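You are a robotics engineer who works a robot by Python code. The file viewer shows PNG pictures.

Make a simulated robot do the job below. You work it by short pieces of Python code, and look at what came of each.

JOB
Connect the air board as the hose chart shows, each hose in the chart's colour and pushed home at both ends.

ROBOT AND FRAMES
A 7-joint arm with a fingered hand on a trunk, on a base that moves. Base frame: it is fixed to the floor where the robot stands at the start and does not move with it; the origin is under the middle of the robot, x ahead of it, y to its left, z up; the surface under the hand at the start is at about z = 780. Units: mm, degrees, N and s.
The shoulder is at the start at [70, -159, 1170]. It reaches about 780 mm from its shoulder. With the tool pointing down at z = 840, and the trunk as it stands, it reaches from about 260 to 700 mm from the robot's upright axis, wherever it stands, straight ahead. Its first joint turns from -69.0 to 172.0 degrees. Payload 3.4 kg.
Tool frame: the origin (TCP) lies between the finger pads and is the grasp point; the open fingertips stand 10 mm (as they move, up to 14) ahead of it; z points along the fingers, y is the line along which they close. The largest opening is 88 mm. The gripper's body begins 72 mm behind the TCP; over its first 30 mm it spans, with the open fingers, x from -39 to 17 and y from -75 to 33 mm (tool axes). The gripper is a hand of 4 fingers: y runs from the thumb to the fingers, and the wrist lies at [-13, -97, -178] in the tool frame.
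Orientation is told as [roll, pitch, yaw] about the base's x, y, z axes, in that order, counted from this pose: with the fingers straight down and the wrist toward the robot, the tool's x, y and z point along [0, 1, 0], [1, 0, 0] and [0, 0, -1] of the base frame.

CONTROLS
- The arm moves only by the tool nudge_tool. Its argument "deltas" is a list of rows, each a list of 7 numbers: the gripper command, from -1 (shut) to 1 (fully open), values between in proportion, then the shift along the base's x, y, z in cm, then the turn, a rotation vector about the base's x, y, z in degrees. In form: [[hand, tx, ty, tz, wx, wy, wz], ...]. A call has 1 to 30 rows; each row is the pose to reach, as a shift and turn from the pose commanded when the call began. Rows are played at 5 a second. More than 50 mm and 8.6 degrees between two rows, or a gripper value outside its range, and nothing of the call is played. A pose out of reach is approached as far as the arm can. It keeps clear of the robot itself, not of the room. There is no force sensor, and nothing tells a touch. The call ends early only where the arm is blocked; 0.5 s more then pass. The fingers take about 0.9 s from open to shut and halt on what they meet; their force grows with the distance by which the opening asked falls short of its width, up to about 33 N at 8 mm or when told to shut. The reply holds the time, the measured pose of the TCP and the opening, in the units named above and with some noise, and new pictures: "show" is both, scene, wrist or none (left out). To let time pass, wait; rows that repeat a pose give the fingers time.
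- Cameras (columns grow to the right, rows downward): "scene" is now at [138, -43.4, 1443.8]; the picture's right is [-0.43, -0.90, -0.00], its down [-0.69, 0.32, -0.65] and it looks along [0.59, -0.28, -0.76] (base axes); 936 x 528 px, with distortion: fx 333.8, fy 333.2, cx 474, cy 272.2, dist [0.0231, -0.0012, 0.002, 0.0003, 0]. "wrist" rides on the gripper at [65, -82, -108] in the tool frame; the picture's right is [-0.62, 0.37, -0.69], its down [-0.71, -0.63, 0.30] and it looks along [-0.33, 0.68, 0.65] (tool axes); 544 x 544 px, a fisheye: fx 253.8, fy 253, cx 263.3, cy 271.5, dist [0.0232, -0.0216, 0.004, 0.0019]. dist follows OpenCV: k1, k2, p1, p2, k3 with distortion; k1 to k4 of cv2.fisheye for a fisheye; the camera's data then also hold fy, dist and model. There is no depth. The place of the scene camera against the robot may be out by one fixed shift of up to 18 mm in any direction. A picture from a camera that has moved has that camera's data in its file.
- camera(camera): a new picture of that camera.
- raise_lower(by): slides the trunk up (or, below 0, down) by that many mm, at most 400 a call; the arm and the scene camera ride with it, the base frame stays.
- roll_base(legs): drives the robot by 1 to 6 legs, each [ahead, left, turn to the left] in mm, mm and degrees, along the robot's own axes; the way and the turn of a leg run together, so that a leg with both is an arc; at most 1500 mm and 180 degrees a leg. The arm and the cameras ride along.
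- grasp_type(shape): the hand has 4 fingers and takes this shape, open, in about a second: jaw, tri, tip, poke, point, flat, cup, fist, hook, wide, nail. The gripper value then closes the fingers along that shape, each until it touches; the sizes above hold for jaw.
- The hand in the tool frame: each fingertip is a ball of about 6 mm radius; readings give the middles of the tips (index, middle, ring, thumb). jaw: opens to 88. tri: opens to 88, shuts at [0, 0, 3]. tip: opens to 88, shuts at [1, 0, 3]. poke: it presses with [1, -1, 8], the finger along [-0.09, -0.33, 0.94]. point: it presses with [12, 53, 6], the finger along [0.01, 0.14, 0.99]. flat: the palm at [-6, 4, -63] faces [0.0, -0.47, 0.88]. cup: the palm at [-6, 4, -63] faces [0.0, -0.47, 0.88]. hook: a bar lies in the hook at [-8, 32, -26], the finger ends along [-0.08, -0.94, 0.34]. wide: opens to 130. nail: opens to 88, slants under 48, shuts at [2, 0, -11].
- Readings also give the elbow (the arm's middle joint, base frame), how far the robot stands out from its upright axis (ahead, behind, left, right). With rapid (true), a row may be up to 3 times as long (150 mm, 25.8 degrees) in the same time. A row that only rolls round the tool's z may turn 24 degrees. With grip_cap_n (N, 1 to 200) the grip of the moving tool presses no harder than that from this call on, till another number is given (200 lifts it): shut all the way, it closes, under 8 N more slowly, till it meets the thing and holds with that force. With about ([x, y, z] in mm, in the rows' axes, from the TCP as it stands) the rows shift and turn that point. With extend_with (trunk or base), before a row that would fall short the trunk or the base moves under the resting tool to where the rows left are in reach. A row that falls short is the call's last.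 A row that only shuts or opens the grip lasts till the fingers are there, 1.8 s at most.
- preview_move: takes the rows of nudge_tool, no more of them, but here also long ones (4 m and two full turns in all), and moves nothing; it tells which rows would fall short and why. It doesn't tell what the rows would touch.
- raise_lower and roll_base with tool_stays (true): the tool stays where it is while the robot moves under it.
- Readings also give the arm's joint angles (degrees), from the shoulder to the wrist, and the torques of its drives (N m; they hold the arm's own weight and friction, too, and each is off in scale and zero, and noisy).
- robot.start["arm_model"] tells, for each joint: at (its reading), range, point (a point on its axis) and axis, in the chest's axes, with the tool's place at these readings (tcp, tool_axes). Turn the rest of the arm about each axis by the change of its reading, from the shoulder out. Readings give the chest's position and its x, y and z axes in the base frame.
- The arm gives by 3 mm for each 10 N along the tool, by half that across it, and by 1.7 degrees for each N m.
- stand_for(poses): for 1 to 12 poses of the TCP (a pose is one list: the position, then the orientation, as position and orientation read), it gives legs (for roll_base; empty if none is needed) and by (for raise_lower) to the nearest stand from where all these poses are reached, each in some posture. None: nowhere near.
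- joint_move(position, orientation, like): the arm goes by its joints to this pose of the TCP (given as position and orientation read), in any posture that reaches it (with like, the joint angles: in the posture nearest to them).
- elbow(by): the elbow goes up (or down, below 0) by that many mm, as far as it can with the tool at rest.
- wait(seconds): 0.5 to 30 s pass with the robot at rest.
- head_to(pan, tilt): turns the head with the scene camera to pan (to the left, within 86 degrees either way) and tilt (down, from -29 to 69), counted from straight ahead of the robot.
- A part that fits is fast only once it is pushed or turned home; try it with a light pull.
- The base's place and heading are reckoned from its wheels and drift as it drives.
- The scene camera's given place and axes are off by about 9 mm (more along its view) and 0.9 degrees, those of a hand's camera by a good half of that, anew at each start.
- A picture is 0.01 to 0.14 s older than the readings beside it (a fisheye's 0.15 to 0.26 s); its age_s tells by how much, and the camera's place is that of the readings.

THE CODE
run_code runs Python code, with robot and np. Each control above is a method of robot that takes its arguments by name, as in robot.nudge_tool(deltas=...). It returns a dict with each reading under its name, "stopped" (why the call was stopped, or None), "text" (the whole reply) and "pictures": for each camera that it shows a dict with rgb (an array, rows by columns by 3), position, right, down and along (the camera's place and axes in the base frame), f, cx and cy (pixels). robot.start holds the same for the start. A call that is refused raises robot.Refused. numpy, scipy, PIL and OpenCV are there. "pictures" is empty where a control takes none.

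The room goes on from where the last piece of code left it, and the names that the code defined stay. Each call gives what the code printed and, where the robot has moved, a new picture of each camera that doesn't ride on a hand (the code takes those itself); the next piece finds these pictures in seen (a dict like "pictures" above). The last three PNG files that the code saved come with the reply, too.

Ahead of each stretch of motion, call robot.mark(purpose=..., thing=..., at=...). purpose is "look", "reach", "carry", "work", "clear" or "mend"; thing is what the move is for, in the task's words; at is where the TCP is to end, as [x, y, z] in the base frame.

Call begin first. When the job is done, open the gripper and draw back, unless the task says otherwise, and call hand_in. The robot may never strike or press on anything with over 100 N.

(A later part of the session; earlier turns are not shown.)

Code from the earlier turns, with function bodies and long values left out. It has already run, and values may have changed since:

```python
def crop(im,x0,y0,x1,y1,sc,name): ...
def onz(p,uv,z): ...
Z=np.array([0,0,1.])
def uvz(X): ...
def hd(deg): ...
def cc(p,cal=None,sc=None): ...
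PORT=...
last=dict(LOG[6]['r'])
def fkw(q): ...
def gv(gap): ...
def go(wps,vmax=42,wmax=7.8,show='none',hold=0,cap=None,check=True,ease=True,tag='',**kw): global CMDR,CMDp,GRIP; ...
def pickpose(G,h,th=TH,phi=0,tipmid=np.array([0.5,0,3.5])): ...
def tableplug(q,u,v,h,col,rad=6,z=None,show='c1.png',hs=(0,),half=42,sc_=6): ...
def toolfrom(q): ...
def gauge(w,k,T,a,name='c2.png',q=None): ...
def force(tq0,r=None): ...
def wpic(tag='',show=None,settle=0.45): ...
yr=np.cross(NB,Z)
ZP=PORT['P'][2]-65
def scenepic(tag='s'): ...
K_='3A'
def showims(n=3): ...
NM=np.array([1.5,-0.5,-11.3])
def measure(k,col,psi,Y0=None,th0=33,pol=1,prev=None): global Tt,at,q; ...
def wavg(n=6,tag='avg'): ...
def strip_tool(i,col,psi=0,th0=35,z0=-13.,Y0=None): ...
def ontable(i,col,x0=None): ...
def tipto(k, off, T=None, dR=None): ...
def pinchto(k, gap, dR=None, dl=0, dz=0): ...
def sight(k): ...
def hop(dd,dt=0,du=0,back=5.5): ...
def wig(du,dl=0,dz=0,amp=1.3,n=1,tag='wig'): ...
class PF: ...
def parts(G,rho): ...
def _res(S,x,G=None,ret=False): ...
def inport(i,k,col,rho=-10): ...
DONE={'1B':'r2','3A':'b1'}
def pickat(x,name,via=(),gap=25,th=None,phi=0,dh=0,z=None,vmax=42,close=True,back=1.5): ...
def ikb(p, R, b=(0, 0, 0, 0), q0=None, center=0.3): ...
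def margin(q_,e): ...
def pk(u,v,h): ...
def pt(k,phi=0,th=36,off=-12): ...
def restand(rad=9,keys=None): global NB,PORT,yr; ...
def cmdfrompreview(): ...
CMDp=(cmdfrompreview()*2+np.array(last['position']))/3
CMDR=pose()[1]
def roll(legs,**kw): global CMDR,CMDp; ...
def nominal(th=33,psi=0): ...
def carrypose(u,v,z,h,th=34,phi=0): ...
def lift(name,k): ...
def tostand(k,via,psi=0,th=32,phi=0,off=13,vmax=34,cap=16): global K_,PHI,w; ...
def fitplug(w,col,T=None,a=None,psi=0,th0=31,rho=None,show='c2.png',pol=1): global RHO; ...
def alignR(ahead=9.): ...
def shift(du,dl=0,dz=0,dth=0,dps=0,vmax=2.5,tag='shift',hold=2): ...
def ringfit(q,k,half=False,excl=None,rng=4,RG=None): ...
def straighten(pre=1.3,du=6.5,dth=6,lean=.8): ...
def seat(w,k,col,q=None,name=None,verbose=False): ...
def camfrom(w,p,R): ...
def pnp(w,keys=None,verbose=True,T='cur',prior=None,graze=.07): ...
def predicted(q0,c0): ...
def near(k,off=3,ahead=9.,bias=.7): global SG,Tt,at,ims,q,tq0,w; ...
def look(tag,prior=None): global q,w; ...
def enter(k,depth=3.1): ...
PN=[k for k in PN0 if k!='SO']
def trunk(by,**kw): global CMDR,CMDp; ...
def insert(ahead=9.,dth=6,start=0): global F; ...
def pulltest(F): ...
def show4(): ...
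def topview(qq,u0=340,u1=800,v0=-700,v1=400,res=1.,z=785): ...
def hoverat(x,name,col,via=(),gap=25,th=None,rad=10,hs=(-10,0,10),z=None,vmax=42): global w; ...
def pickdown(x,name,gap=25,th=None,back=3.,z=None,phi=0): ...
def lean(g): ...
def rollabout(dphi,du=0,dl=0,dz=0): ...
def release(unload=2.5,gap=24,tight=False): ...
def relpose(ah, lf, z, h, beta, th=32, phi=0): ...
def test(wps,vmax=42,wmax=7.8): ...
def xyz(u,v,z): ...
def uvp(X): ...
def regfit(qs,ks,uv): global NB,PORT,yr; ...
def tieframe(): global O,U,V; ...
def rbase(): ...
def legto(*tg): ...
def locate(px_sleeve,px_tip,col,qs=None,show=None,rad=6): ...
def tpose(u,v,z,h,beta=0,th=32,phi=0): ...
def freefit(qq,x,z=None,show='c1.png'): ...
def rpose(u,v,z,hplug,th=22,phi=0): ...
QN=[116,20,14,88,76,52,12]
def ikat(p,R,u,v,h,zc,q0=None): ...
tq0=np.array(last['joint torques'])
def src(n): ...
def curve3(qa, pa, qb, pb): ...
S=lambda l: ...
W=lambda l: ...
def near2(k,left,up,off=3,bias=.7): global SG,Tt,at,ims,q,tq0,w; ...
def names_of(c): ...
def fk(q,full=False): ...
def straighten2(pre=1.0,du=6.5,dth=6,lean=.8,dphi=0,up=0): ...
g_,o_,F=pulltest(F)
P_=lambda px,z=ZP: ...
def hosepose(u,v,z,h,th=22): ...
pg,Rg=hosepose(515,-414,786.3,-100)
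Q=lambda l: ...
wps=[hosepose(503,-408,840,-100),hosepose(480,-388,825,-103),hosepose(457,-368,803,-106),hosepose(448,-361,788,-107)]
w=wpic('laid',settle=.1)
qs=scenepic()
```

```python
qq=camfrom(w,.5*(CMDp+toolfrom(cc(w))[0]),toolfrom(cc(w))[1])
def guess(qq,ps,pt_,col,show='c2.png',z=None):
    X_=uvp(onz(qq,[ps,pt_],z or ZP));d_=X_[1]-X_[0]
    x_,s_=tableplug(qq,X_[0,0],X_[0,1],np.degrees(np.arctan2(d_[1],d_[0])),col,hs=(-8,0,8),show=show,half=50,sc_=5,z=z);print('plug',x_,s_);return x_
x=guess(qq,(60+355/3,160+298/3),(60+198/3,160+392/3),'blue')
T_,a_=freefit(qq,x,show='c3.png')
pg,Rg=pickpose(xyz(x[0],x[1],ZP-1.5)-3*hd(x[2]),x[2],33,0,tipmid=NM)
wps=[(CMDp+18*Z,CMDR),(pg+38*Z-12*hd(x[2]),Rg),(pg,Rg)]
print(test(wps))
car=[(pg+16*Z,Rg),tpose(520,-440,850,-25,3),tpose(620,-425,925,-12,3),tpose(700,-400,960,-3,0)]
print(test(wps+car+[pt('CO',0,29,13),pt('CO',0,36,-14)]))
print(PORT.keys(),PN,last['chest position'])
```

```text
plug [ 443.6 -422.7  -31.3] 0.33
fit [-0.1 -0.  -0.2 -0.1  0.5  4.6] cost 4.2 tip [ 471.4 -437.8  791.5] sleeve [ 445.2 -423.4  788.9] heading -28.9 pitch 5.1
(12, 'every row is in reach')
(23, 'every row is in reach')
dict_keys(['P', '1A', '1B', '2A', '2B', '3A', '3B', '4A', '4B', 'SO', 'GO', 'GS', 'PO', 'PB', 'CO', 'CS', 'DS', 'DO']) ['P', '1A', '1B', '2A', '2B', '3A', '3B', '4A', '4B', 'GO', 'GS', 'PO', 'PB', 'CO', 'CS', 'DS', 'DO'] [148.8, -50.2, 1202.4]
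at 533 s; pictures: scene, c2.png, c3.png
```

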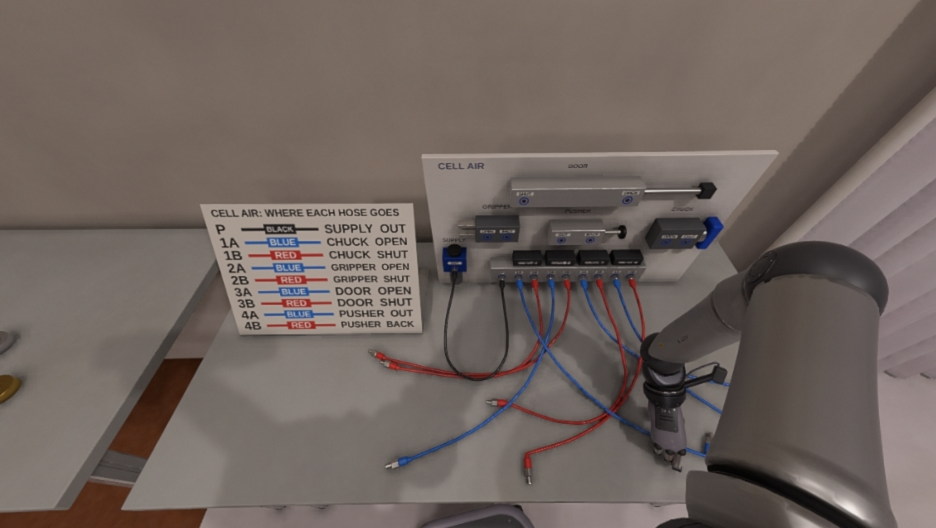

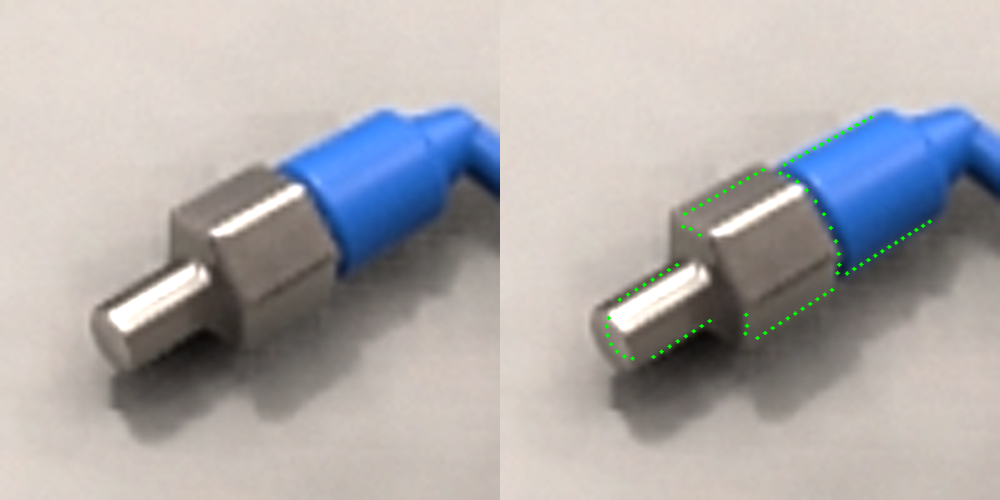

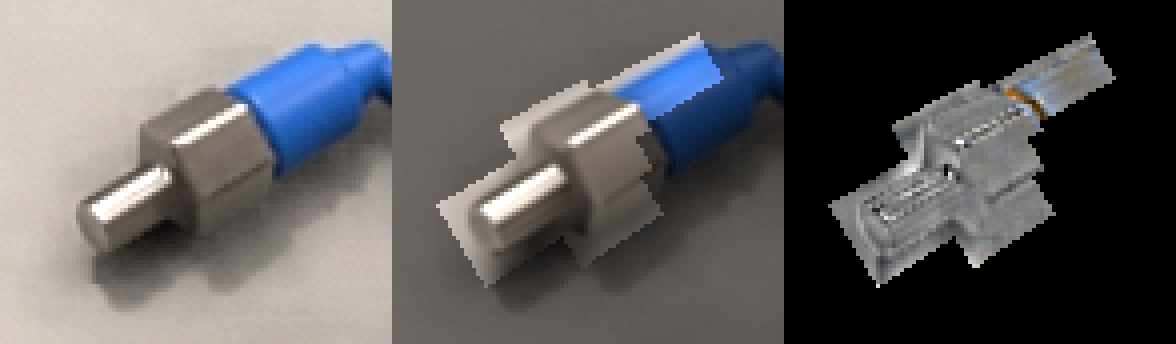

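```python
x=np.array([444.4,-423.0,-30.]);name='blue hose from 1A, plug for CHUCK OPEN';COL='blue'
pg,Rg=pickpose(xyz(x[0],x[1],ZP-1.3)-3*hd(x[2]),x[2],33,0,tipmid=NM)
robot.mark(purpose='reach',thing=name,at=list(pg))
go([(CMDp+20*Z,CMDR),(pg+34*Z-8*hd(x[2]),Rg,gv(25))],vmax=24)
w=pickdown(x,name,th=33,back=3,z=ZP-.3)
robot.mark(purpose='carry',thing=name,at=list(PORT['CO']-19*NB))
go([(CMDp+16*Z,CMDR)],vmax=8,ease=False);print('lifted fg',last['finger_gap'])
w=wpic('lifted',settle=.1);Tt,at,SG=fitplug(w,COL,psi=0,th0=24)
```

```text
lag [-0.2 -0.2  0.4]
gripped 10.3 [3.0, 8.7, -11.0] [2.3, -12.4, -12.2]
lifted fg 9.0
fit [-0.1  0.3  3.8 -0.9 -5.1 -4.5] cost 3.6 | depth by y -4.1 by z -3.9 -> -3.3 | T [32.8 -3.6  4.2] G [  2.6  -2.1 -11.8] s 34.2 th 27.9 psi -2.5
at 539 s; pictures: scene, c2.png
```

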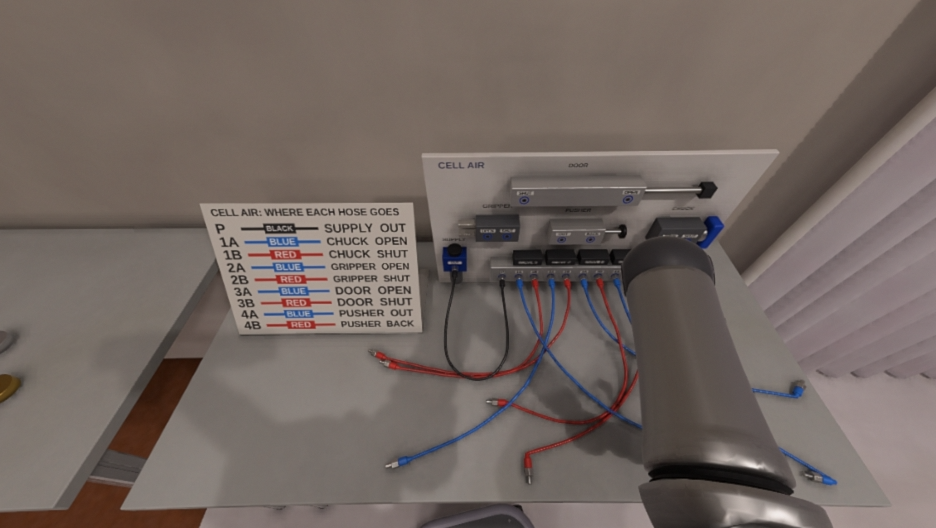

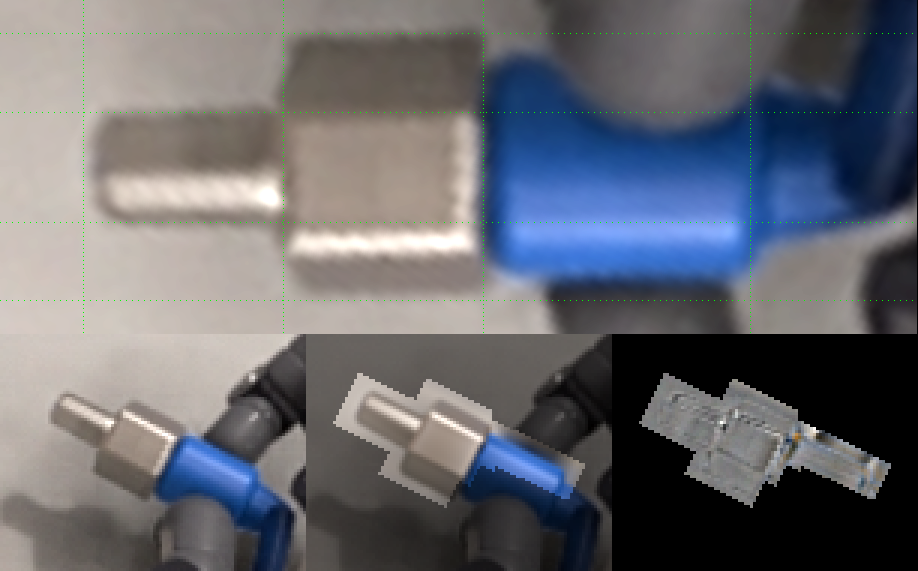

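```python
car=[tpose(520,-445,850,-25,3),tpose(620,-430,925,-12,3),tpose(700,-400,962,-3,0)]
tostand('CO',car,psi=0,th=29,phi=0,cap=15)
Tt,at,SG=fitplug(w,COL,psi=0,th0=22);q=gauge(w,K_,Tt,at,name='c1.png');print('cam',uvp(q['position']))
crop(w['rgb'],0,0,544,544,2,'c3.png')
```

```text
fg 6.9 [3.1, 7.2, -10.0] [2.3, -12.4, -12.2] lag [-0.5  0.6 -0.9]
fit [-0.3  0.1  2.5  0.   0.5 -7.1] cost 3.4 | depth by y -2.5 by z -2.4 -> -2.3 | T [31.7 -2.7  6.8] G [  2.5  -2.8 -12.3] s 34.9 th 33.2 psi 0.2
pnp 3A 0.94 (0.5,-0.6) 3B 0.93 (-0.1,0.2) 4A 0.92 (-0.2,0.2) 4B 0.94 (0.1,0.2) CO 0.92 (0.0,-0.0) CS 0.95 (-0.1,-0.0) | d [-1.29 -0.24 -1.51] [0.01 0.17 0.02]
tip to port CO: before face 12.5, left -0.1, up -3.3; axis left -0.2 deg, up -4.5 deg
cam [ 755.6 -303.9 1079.4]
at 542 s; pictures: scene, c2.png, c1.png, c3.png
```

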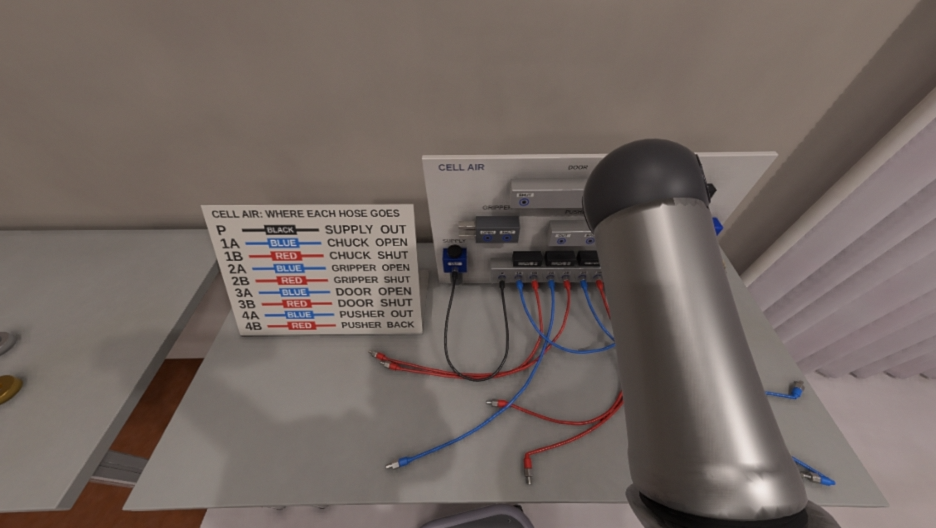

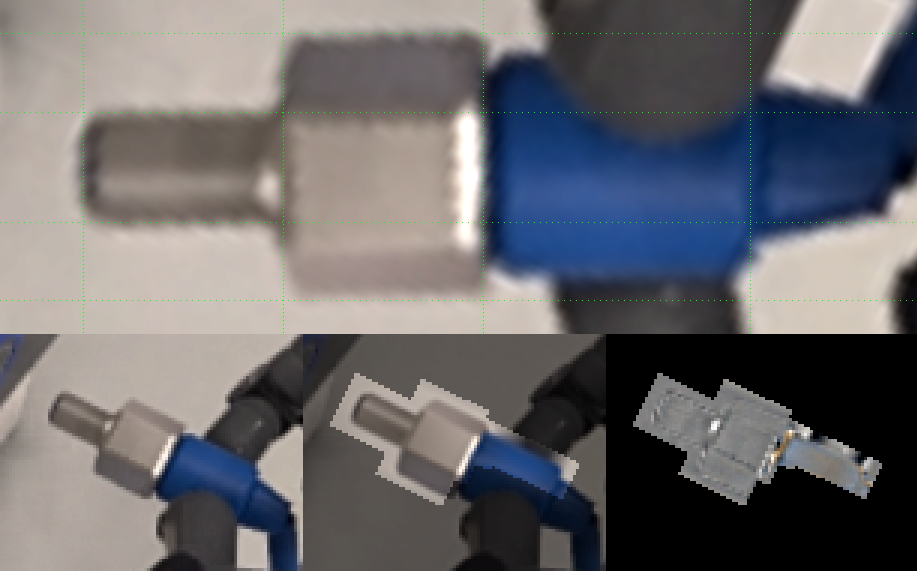

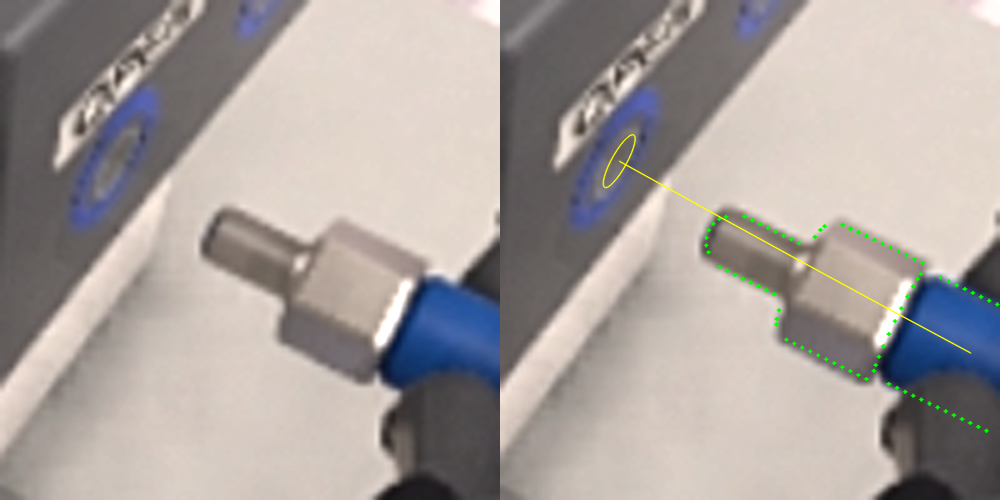

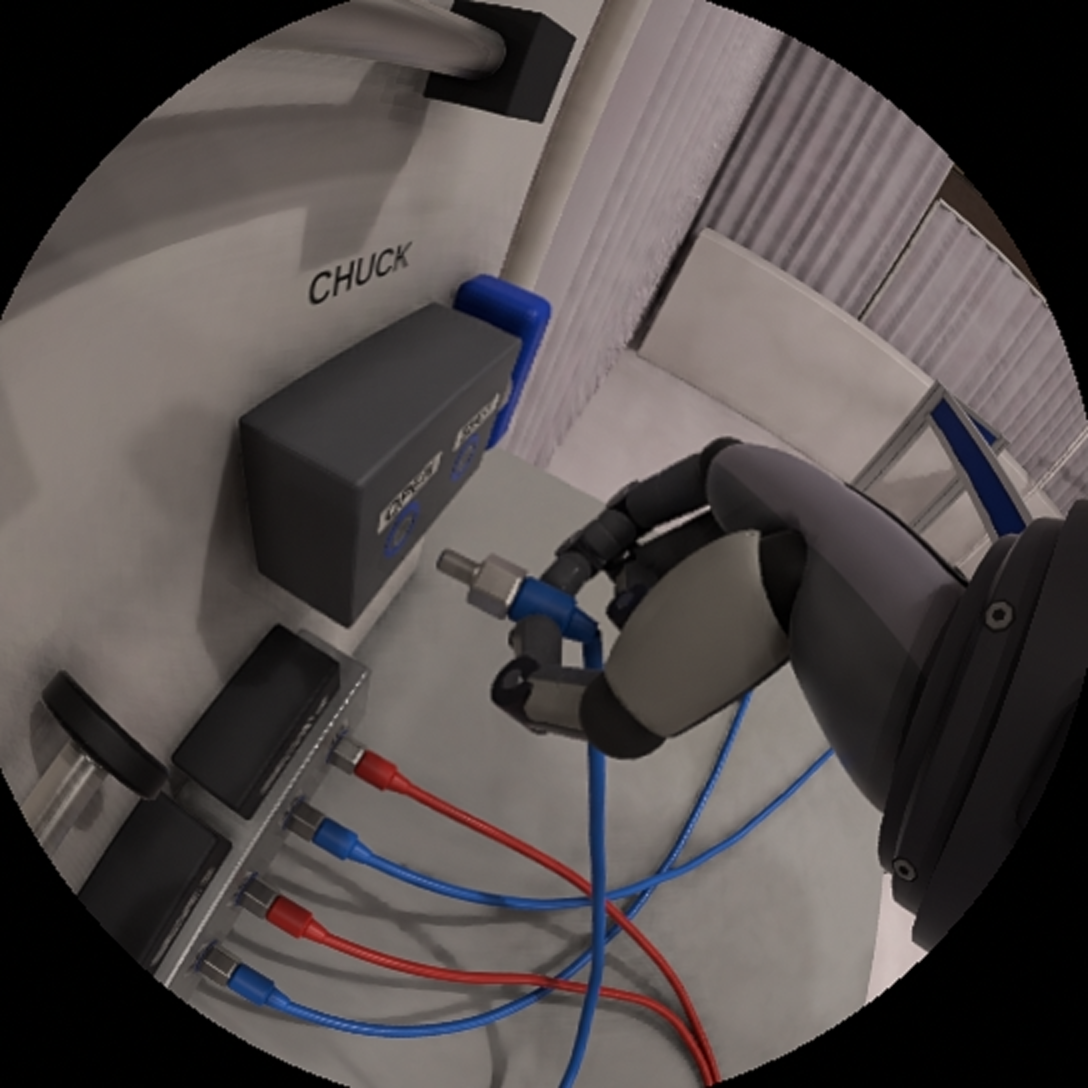

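```python
r_=insert(ahead=9,dth=1.5);print(r_,last['fingertips'][0],last['fingertips'][3]);show4()
```

```text
lean kept 0.0 deg
fit [-0.3 -0.1  4.4  0.1 -2.7 -7.3] cost 4.1 | depth by y -5.3 by z -5.0 -> -4.1 | T [32.  -2.7  6.9] G [  2.3  -2.3 -11.8] s 35.1 th 32.2 psi -0.7
depth change 0.0
pnp 3A 0.94 (0.1,-0.3) 3B 0.93 (0.0,0.0) 4A 0.91 (-0.2,-0.1) 4B 0.89 (-0.4,0.6) CO 0.94 (0.1,-0.1) CS 0.95 (-0.1,0.1) | d [-0.34 -0.66  0.31] [-0.09 -0.03 -0.17]
tip to port CO: before face 3.2, left -0.9, up 0.6; axis left 0.8 deg, up 1.1 deg
enter: gap 10.2 off 0.2 | F [ 1.5 -0.4  0.1] fg 6.9 | pinch before 31.9 left -0.7 up -0.8 | tip(est) before -3.1 deep 0.1 across -0.1 | cam before 34 | 6 rings
straighten: gap 5.5 off -0.4 | F [5.  1.1 0.6] fg 7.4 | pinch before 27.0 left -1.3 up -0.3 | tip(est) before -8.1 deep -0.6 across -1.2 | cam before 32 | 6 rings
wig: gap 3.4 off -0.0 | F [11.5  3.1  2.4] fg 8.4 | pinch before 23.2 left 1.0 up 0.7 | tip(est) before -11.9 deep -2.8 across -0.1 | cam before 28 | 4 rings
wig? [2.6, 9.4, -10.3] [2.3, -11.8, -12.3]
at 548 s; pictures: scene, c1.png
```

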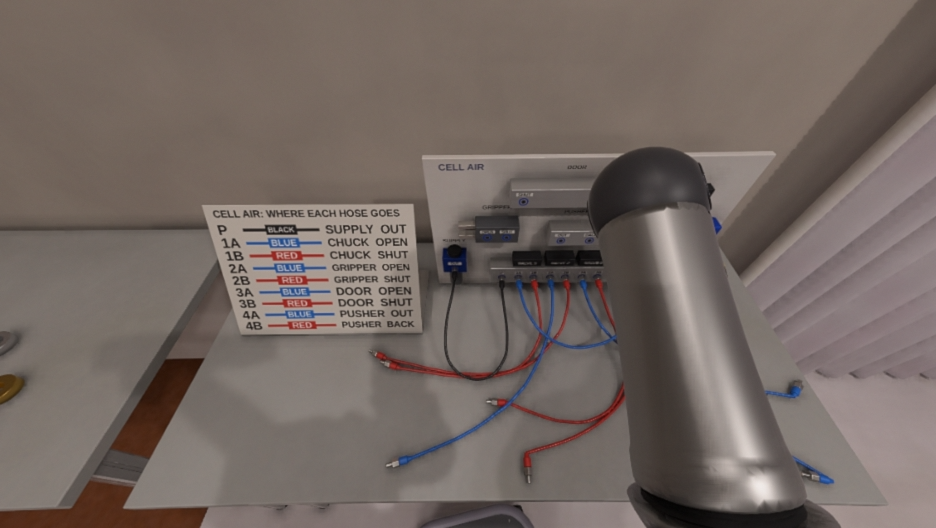

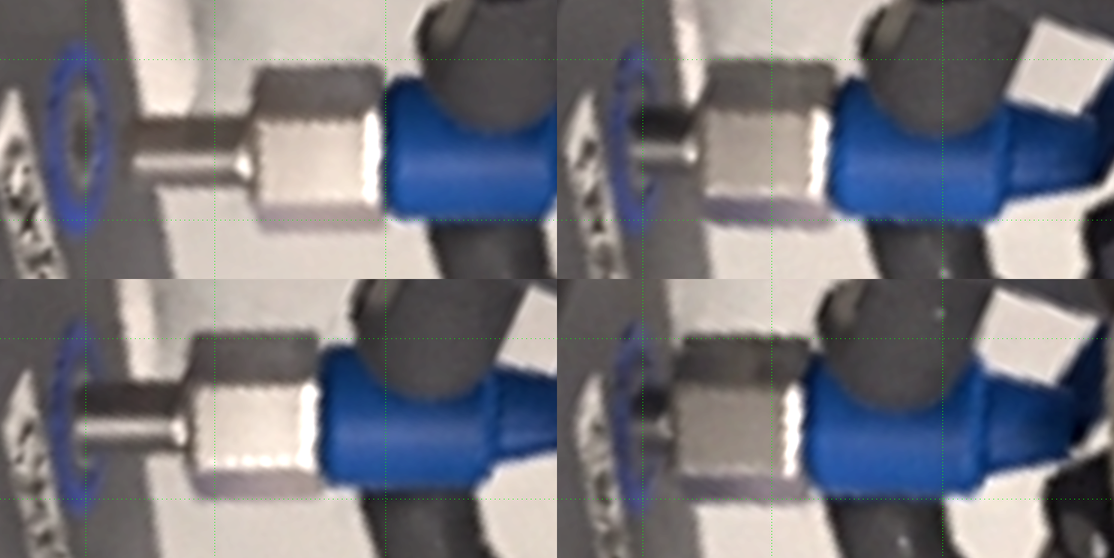

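```python
xx=lean(g_ if False else 3.4)
g_,o_,F=wig(2.2,-1.5,-1.6,amp=1.2,n=1);print(last['fingertips'][0],last['fingertips'][3]);showims(2)
```

```text
in port: across -0.3 deep -1.0 | turn in picture 1.2 lean 1.3 roll -7.8 cost 4.0
wig: gap 0.0 off 0.4 | F [8.8 0.2 0.4] fg 8.5 | pinch before 19.4 left 0.6 up -0.8 | tip(est) before -15.6 deep -1.4 across 0.6 | cam before 25 | 5 rings
[3.2, 8.0, -11.4] [2.3, -11.8, -12.3]
at 550 s; pictures: scene, c1.png
```

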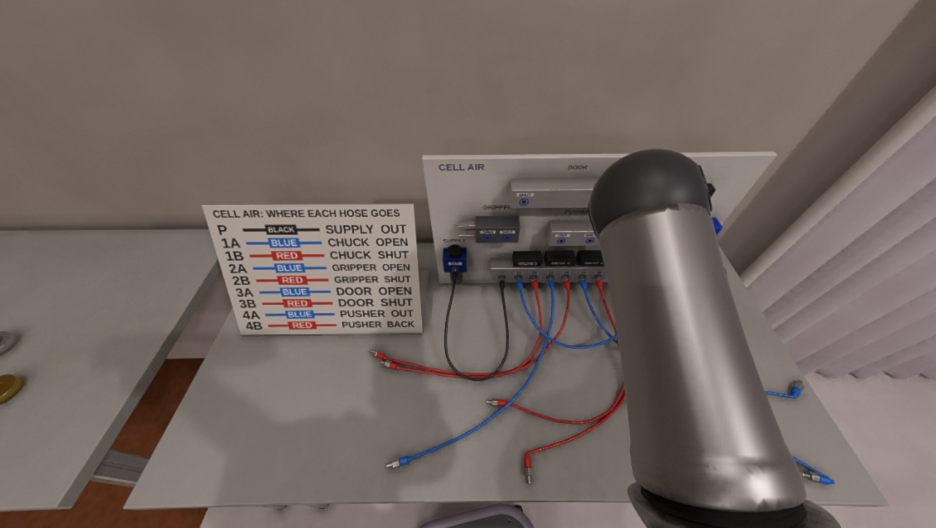

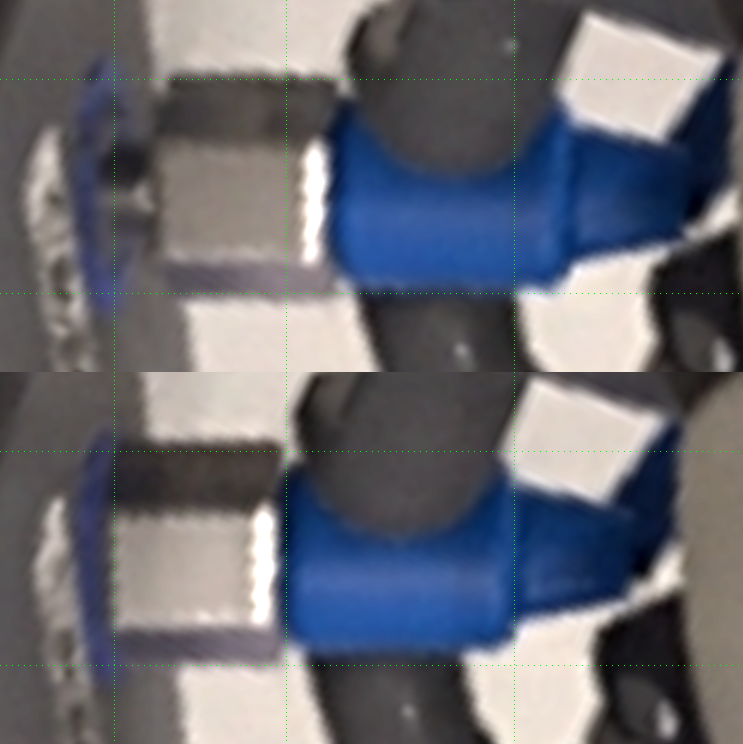

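```python
def pulltest(F,push=None):
    c0=CMDp.copy();push=float(np.clip((14.5-F[0])*.52,1,3.5)) if push is None else push
    go([(c0+push*NB,CMDR),(c0+push*NB+.01*Z,CMDR)],vmax=4,ease=False,hold=1);Fp=force(tq0);print('pushed with',Fp)
    go([(c0-(F[0]*.52+4.2)*NB+F[1]*.85*yr-.25*F[2]*Z,CMDR)],vmax=5,hold=2,ease=False);return look('pull')
g_,o_,F=pulltest(F);showims(2)
qs=scenepic();crop(qs['rgb'],340,320,640,500,4,'c2.png')
```

```text
pushed with [11.  -0.   1.4]
pull: gap -0.4 off 0.3 | F [-2.3  2.6 -0. ] fg 7.8 | pinch before 21.2 left 0.6 up -1.2 | tip(est) before -13.8 deep -1.1 across 0.9 | cam before 27 | 5 rings
at 551 s; pictures: scene, c1.png, c2.png
```

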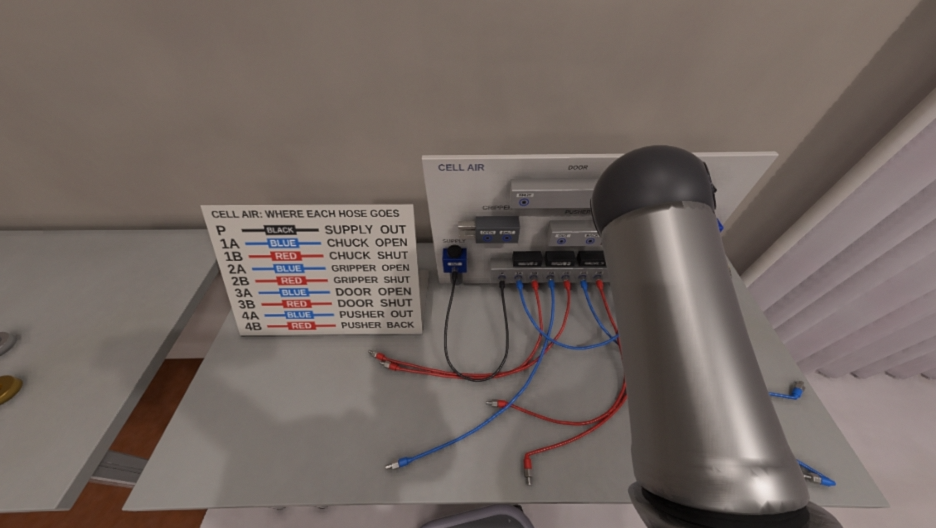

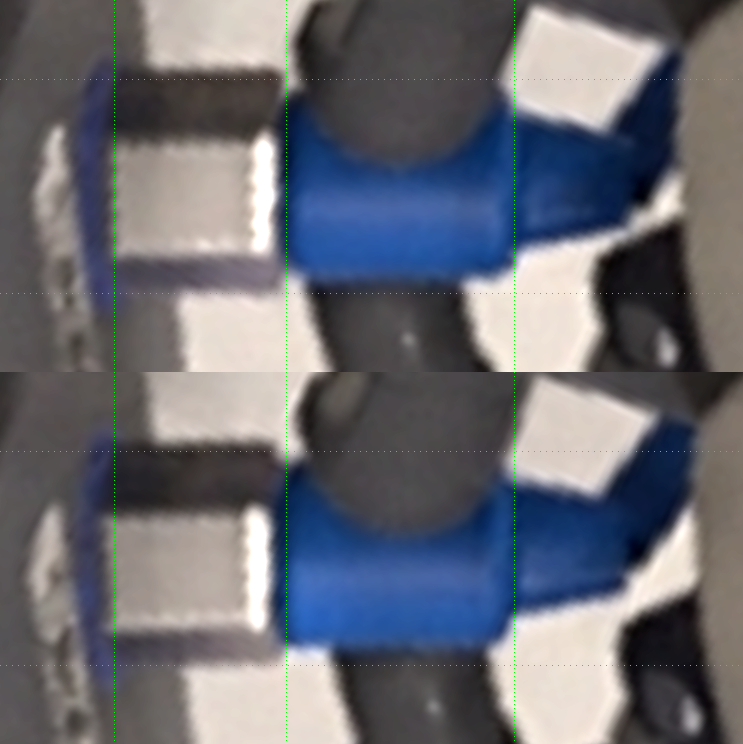

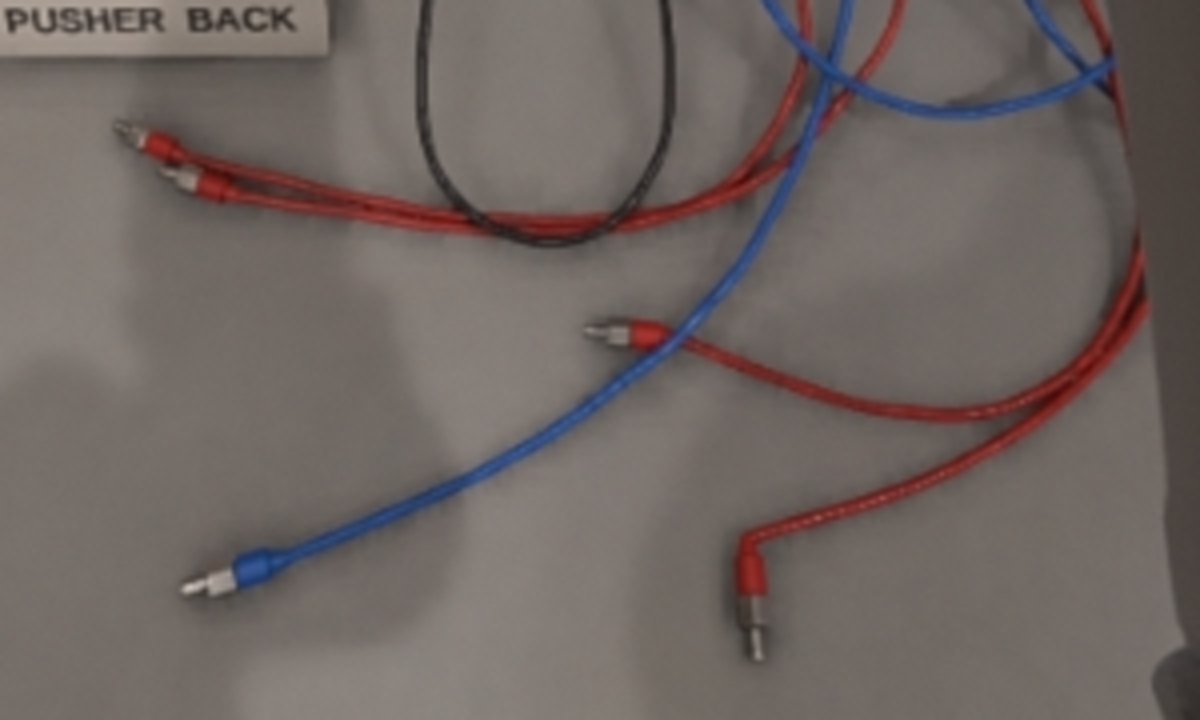

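```python
DONE['CO']='b4'
x=locate((340+255/4,320+567/4),(340+182/4,320+592/4),'red' if False else 'blue',qs,show='c2.png')
pg,Rg=pickpose(xyz(x[0],x[1],ZP-1.3)-3*hd(x[2]),x[2],33,0,tipmid=NM)
out=[(CMDp-16*CMDR[:,2],CMDR),(CMDp-42*CMDR[:,2]+8*Z,CMDR)]
via=[tpose(670,-250,1000,20),tpose(580,-30,930,62),tpose(470,100,870,95)]
wps=out+via+[(pg+45*Z-18*hd(x[2]),Rg),(pg,Rg)]
print(test(wps))
car=[(pg+16*Z,Rg),tpose(480,130,870,88,5),tpose(590,80,950,50,6),tpose(690,10,985,14,2)]
print(test(wps+car+[pt('GO',0,29,13),pt('GO',0,36,-14)]))
print(margin(*ikb(pg,Rg,q0=QN)),ikb(pg,Rg,q0=QN)[0])
```

```text
plug [413.7 142.3 107.4] 0.42
(21, 'every row is in reach')
(30, 'every row is in reach')
 25/j4 [ 67.5  19.8  42.7 119.3 -16.4  65.5 -24.4]
at 551 s; pictures: scene, c2.png
```

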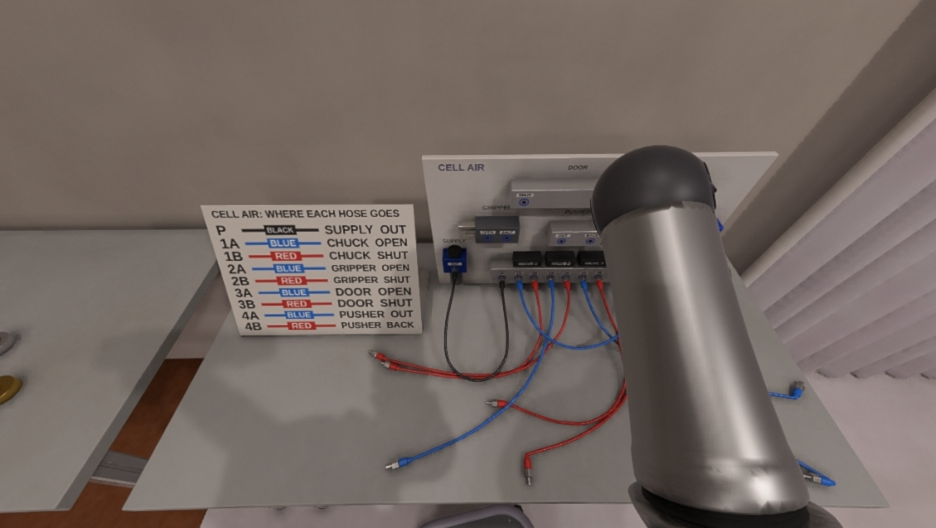

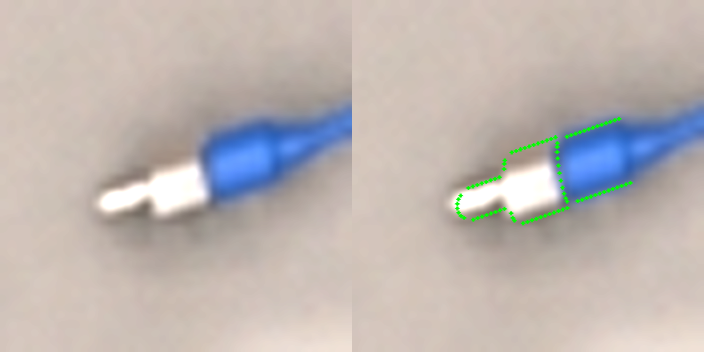

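```python
out=release(unload=2.0)
name='blue hose from 2A, plug for GRIPPER OPEN';COL='blue'
x=hoverat(x,name,COL,via=out+via,th=33,vmax=42)
qq=camfrom(w,.5*(CMDp+toolfrom(cc(w))[0]),toolfrom(cc(w))[1]);T_,a_=freefit(qq,x,show='c3.png')
```

```text
plug [416.8 141.  103.7] 0.29
fit [ 0.1  0.1  0.8 -0.1 -0.8 -0.5] cost 3.5 tip [409.9 170.5 786.2] sleeve [417.3 141.4 787.4] heading 104.2 pitch -2.2
at 558 s; pictures: scene, c2.png, c3.png
```

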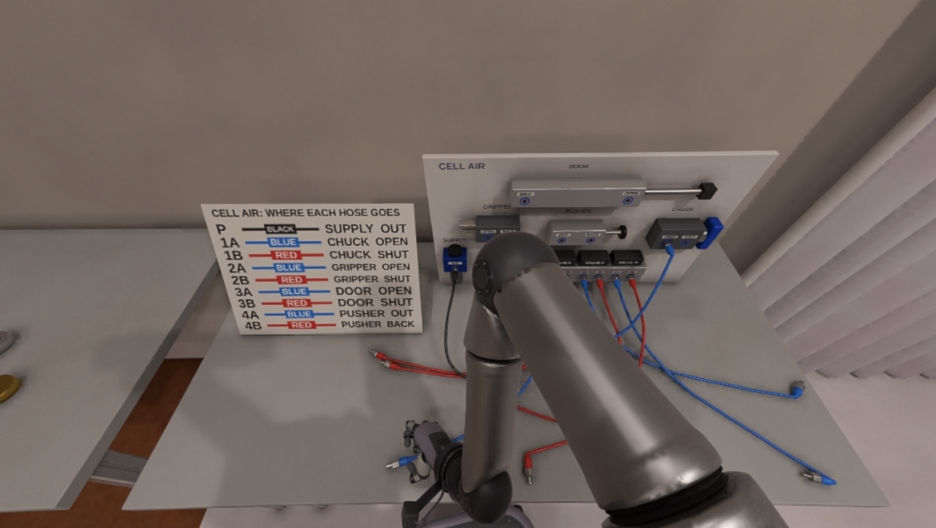

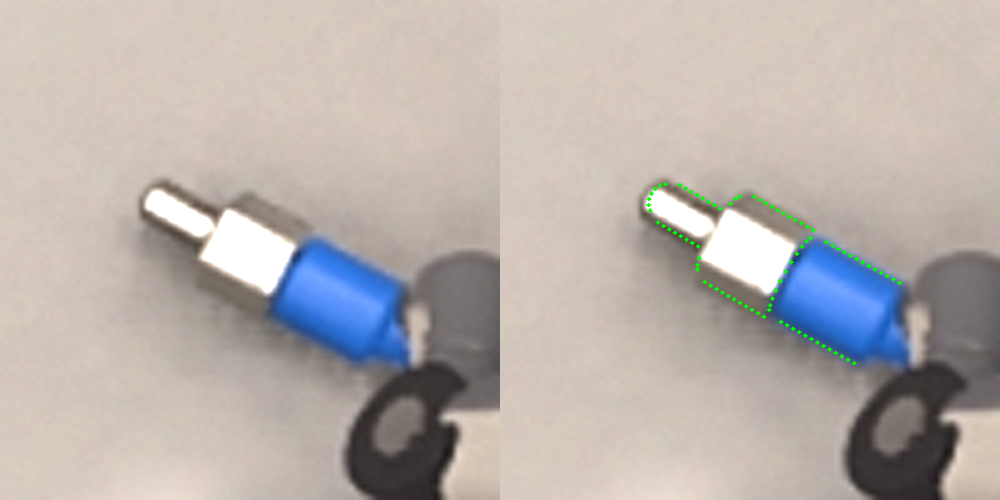

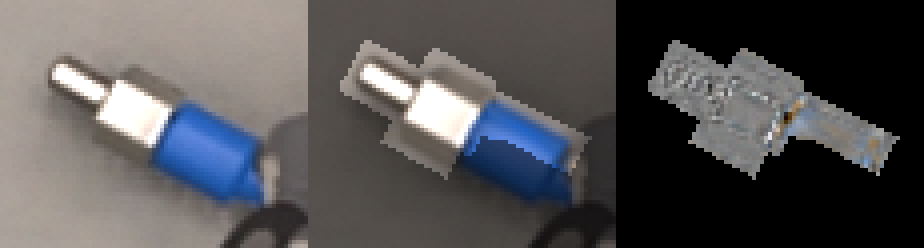

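```python
def picklift(x,name,k,th=33,back=2.3,z=ZP-.3,gap=25):
    global w,Tt,at,SG
    w=pickdown(x,name,th=th,back=back,z=z,gap=gap)
    robot.mark(purpose='carry',thing=name,at=list(PORT[k]-19*NB))
    go([(CMDp+16*Z,CMDR)],vmax=8,ease=False);print('lifted fg',last['finger_gap'])
    w=wpic('lifted',settle=.1);Tt,at,SG=fitplug(w,COL,psi=0,th0=24);G_=Tt-SG*at
    return 6<last['finger_gap']<10.5 and G_[2]<-9.5 and 28<SG<36
x=np.array([417,141.2,104.])
ok=picklift(x,name,'GO');print(ok)
if ok:
    car=[tpose(480,130,870,86,5),tpose(590,80,950,50,6),tpose(690,10,985,14,2)]
    tostand('GO',car,psi=0,th=29,phi=0,cap=15)
    Tt,at,SG=fitplug(w,COL,psi=0,th0=24);q=gauge(w,K_,Tt,at,name='c1.png');print('cam',uvp(q['position']))
    crop(w['rgb'],0,0,544,544,2,'c3.png')
```

```text
lag [-0.  -0.6  1.1]
gripped 8.3 [2.9, 7.8, -11.1] [1.7, -13.1, -12.4]
lifted fg 7.2
fit [ 0.9 -0.   3.   0.5 -3.6 -8.4] cost 4.4 | depth by y -4.2 by z -0.5 -> -3.1 | T [34.  -3.8 -7.8] G [  3.9  -2.3 -14.1] s 30.8 th 11.8 psi -2.7
True
fg 6.0 [3.6, 7.2, -10.8] [2.2, -12.2, -12.7] lag [-0.8 -0.8 -2.3]
fit [  0.8  -0.1   7.6   0.3 -12.4  26.7] cost 5.4 | depth by y -9.5 by z -6.3 -> -6.6 | T [30.9 -4.8 -5.6] G [  5.   -1.1 -12. ] s 26.9 th 13.8 psi -8.0
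pnp P 0.95 (-0.1,0.5) GO 0.94 (0.0,-0.0) GS 0.95 (-0.0,0.1) PO 0.93 (0.1,-0.2) DS 0.97 (-0.1,0.2) | d [-0.49  0.    0.5 ] [ 0.04  0.06 -0.02]
tip to port GO: before face 18.4, left 0.6, up 6.5; axis left 8.2 deg, up 14.9 deg
cam [ 751.7   69.6 1097.9]
at 566 s; pictures: scene, c2.png, c1.png, c3.png
```

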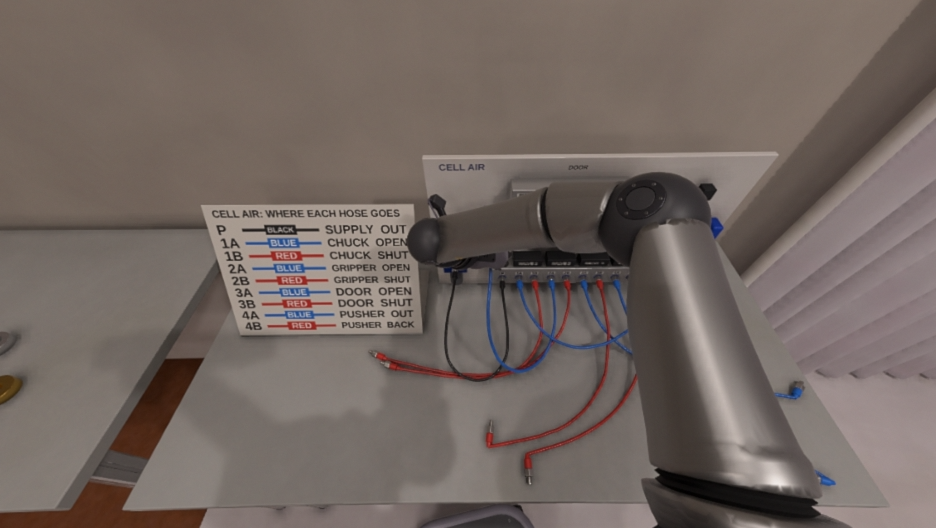

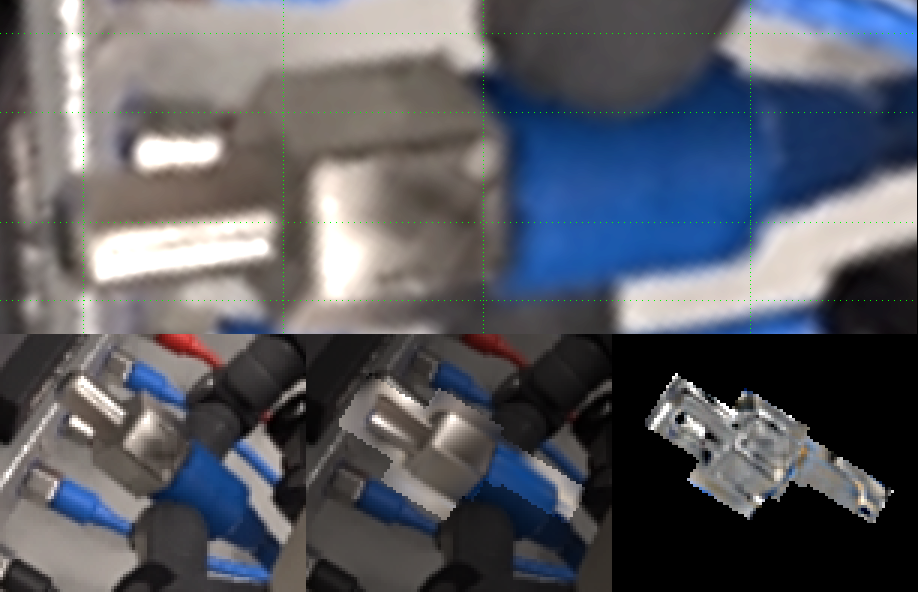

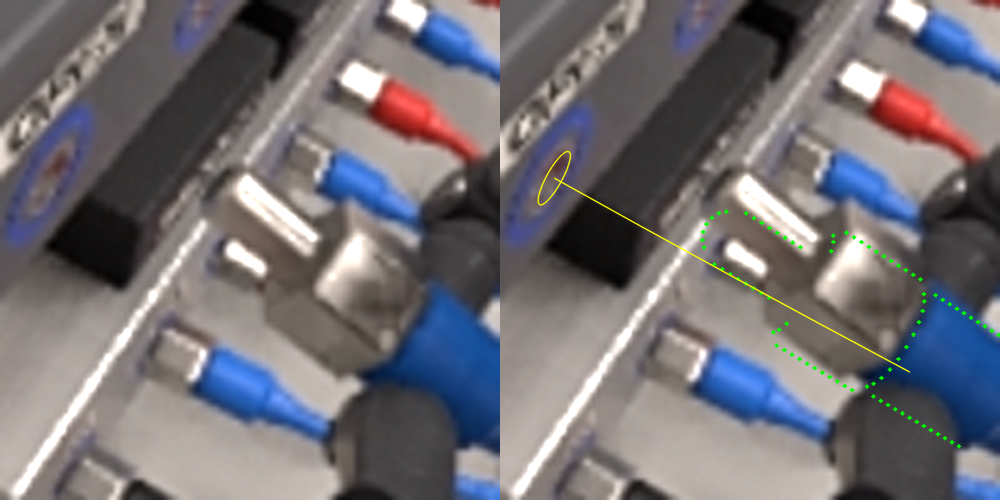

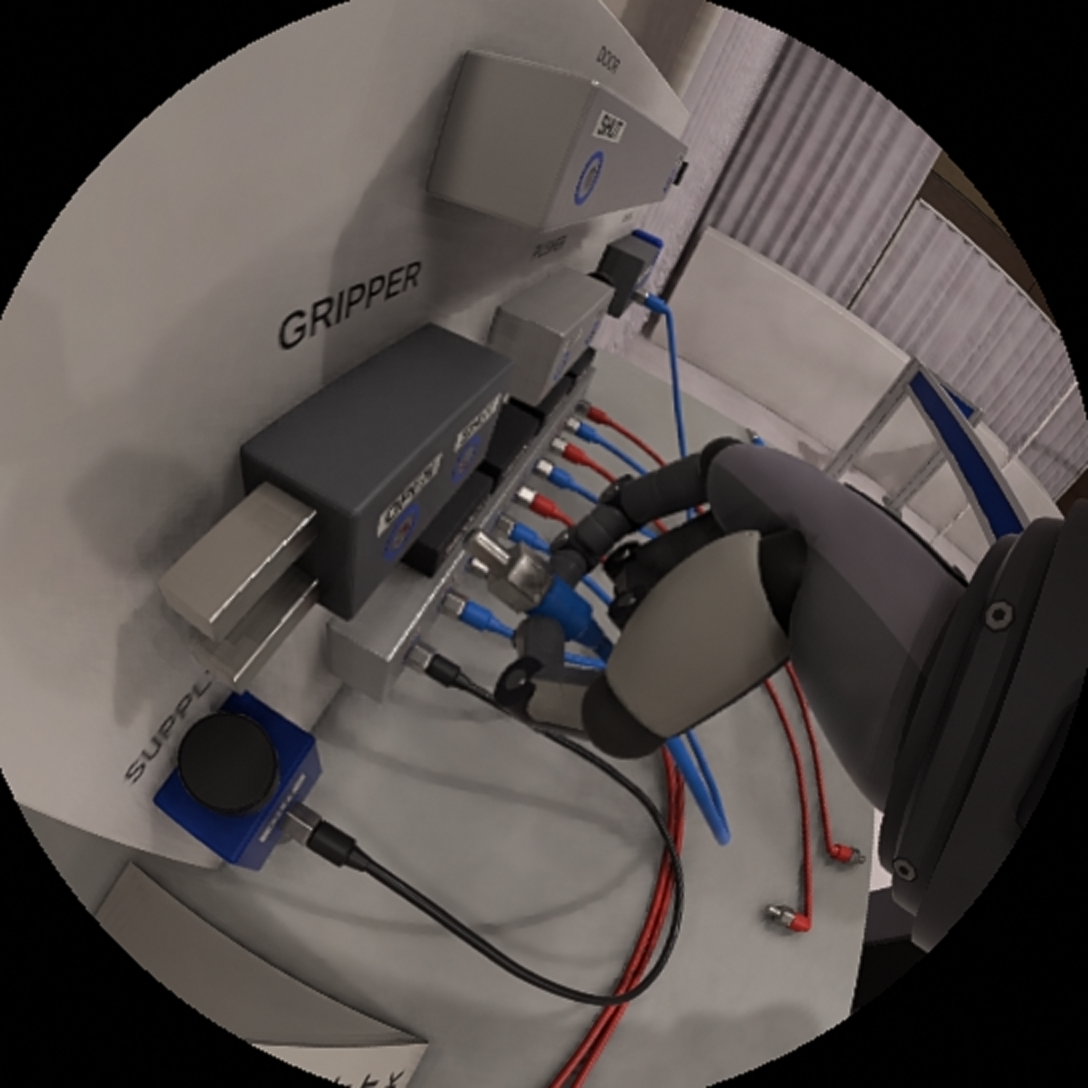

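```python
res=[]
for th0 in (-10,-3,4):
    for ps in (-4,3):
        print(th0,ps,end=' ');T_,a_,s_=fitplug(w,COL,psi=ps,th0=th0,show=None);res.append((T_,a_,s_))
```

```text
-10 -4 fit [  0.7  -0.2   0.4   1.9   2.8 -25.3] cost 5.8 | depth by y -0.5 by z 6.3 -> -0.9 | T [ 35.7  -5.  -21.8] G [  2.4  -3.1 -16.4] s 33.8 th -9.3 psi -3.2
-10 3 fit [  0.4  -0.2  -0.2   0.9   3.  -10.5] cost 5.9 | depth by y 0.4 by z 6.0 -> -0.4 | T [ 35.   -0.8 -16.8] G [  2.7  -3.4 -16.4] s 32.5 th -0.7 psi 4.6
-3 -4 fit [  0.4  -0.3  -0.1   0.9   7.  -10.9] cost 5.2 | depth by y 0.8 by z 5.6 -> -0.1 | T [ 33.3  -3.5 -10.2] G [  3.4  -3.5 -16.4] s 30.6 th 11.7 psi -0.0
-3 3 fit [  0.5  -0.1  -3.7   0.4  -4.5 -11.6] cost 5.1 | depth by y 2.6 by z 6.8 -> 0.9 | T [ 33.6  -4.1 -10.8] G [  3.   -4.  -16.6] s 31.2 th 10.8 psi -0.3
4 -4 fit [  1.1  -0.1  -0.9   0.9   2.  -11.7] cost 4.9 | depth by y 0.8 by z 5.4 -> -0.2 | T [ 34.5  -5.3 -12. ] G [  3.1  -3.5 -16.2] s 31.8 th 7.8 psi -3.4
4 3 fit [  0.5  -0.1  -3.4   0.3  -4.3 -11.7] cost 5.1 | depth by y 2.4 by z 6.6 -> 0.8 | T [ 33.6  -3.9 -10.6] G [  3.   -3.9 -16.5] s 31.1 th 10.9 psi -0.1
at 566 s; pictures: none, as the robot has not moved
```

```python
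Tt,at,SG=fitplug(w,COL,psi=-4,th0=5)
q=gauge(w,K_,Tt,at,name='c1.png',q=q)
crop(w['rgb'],225,250,325,340,10,'c3.png')
```

```text
fit [  1.6  -0.    0.4  -0.1  -0.7 -11.7] cost 4.8 | depth by y -0.8 by z 3.3 -> -1.1 | T [ 34.9  -5.5 -12.4] G [  3.2  -3.1 -15.3] s 31.9 th 5.2 psi -4.4
tip to port GO: before face 18.1, left 1.3, up 14.4; axis left 4.6 deg, up 23.0 deg
at 566 s; pictures: c2.png, c1.png, c3.png
```

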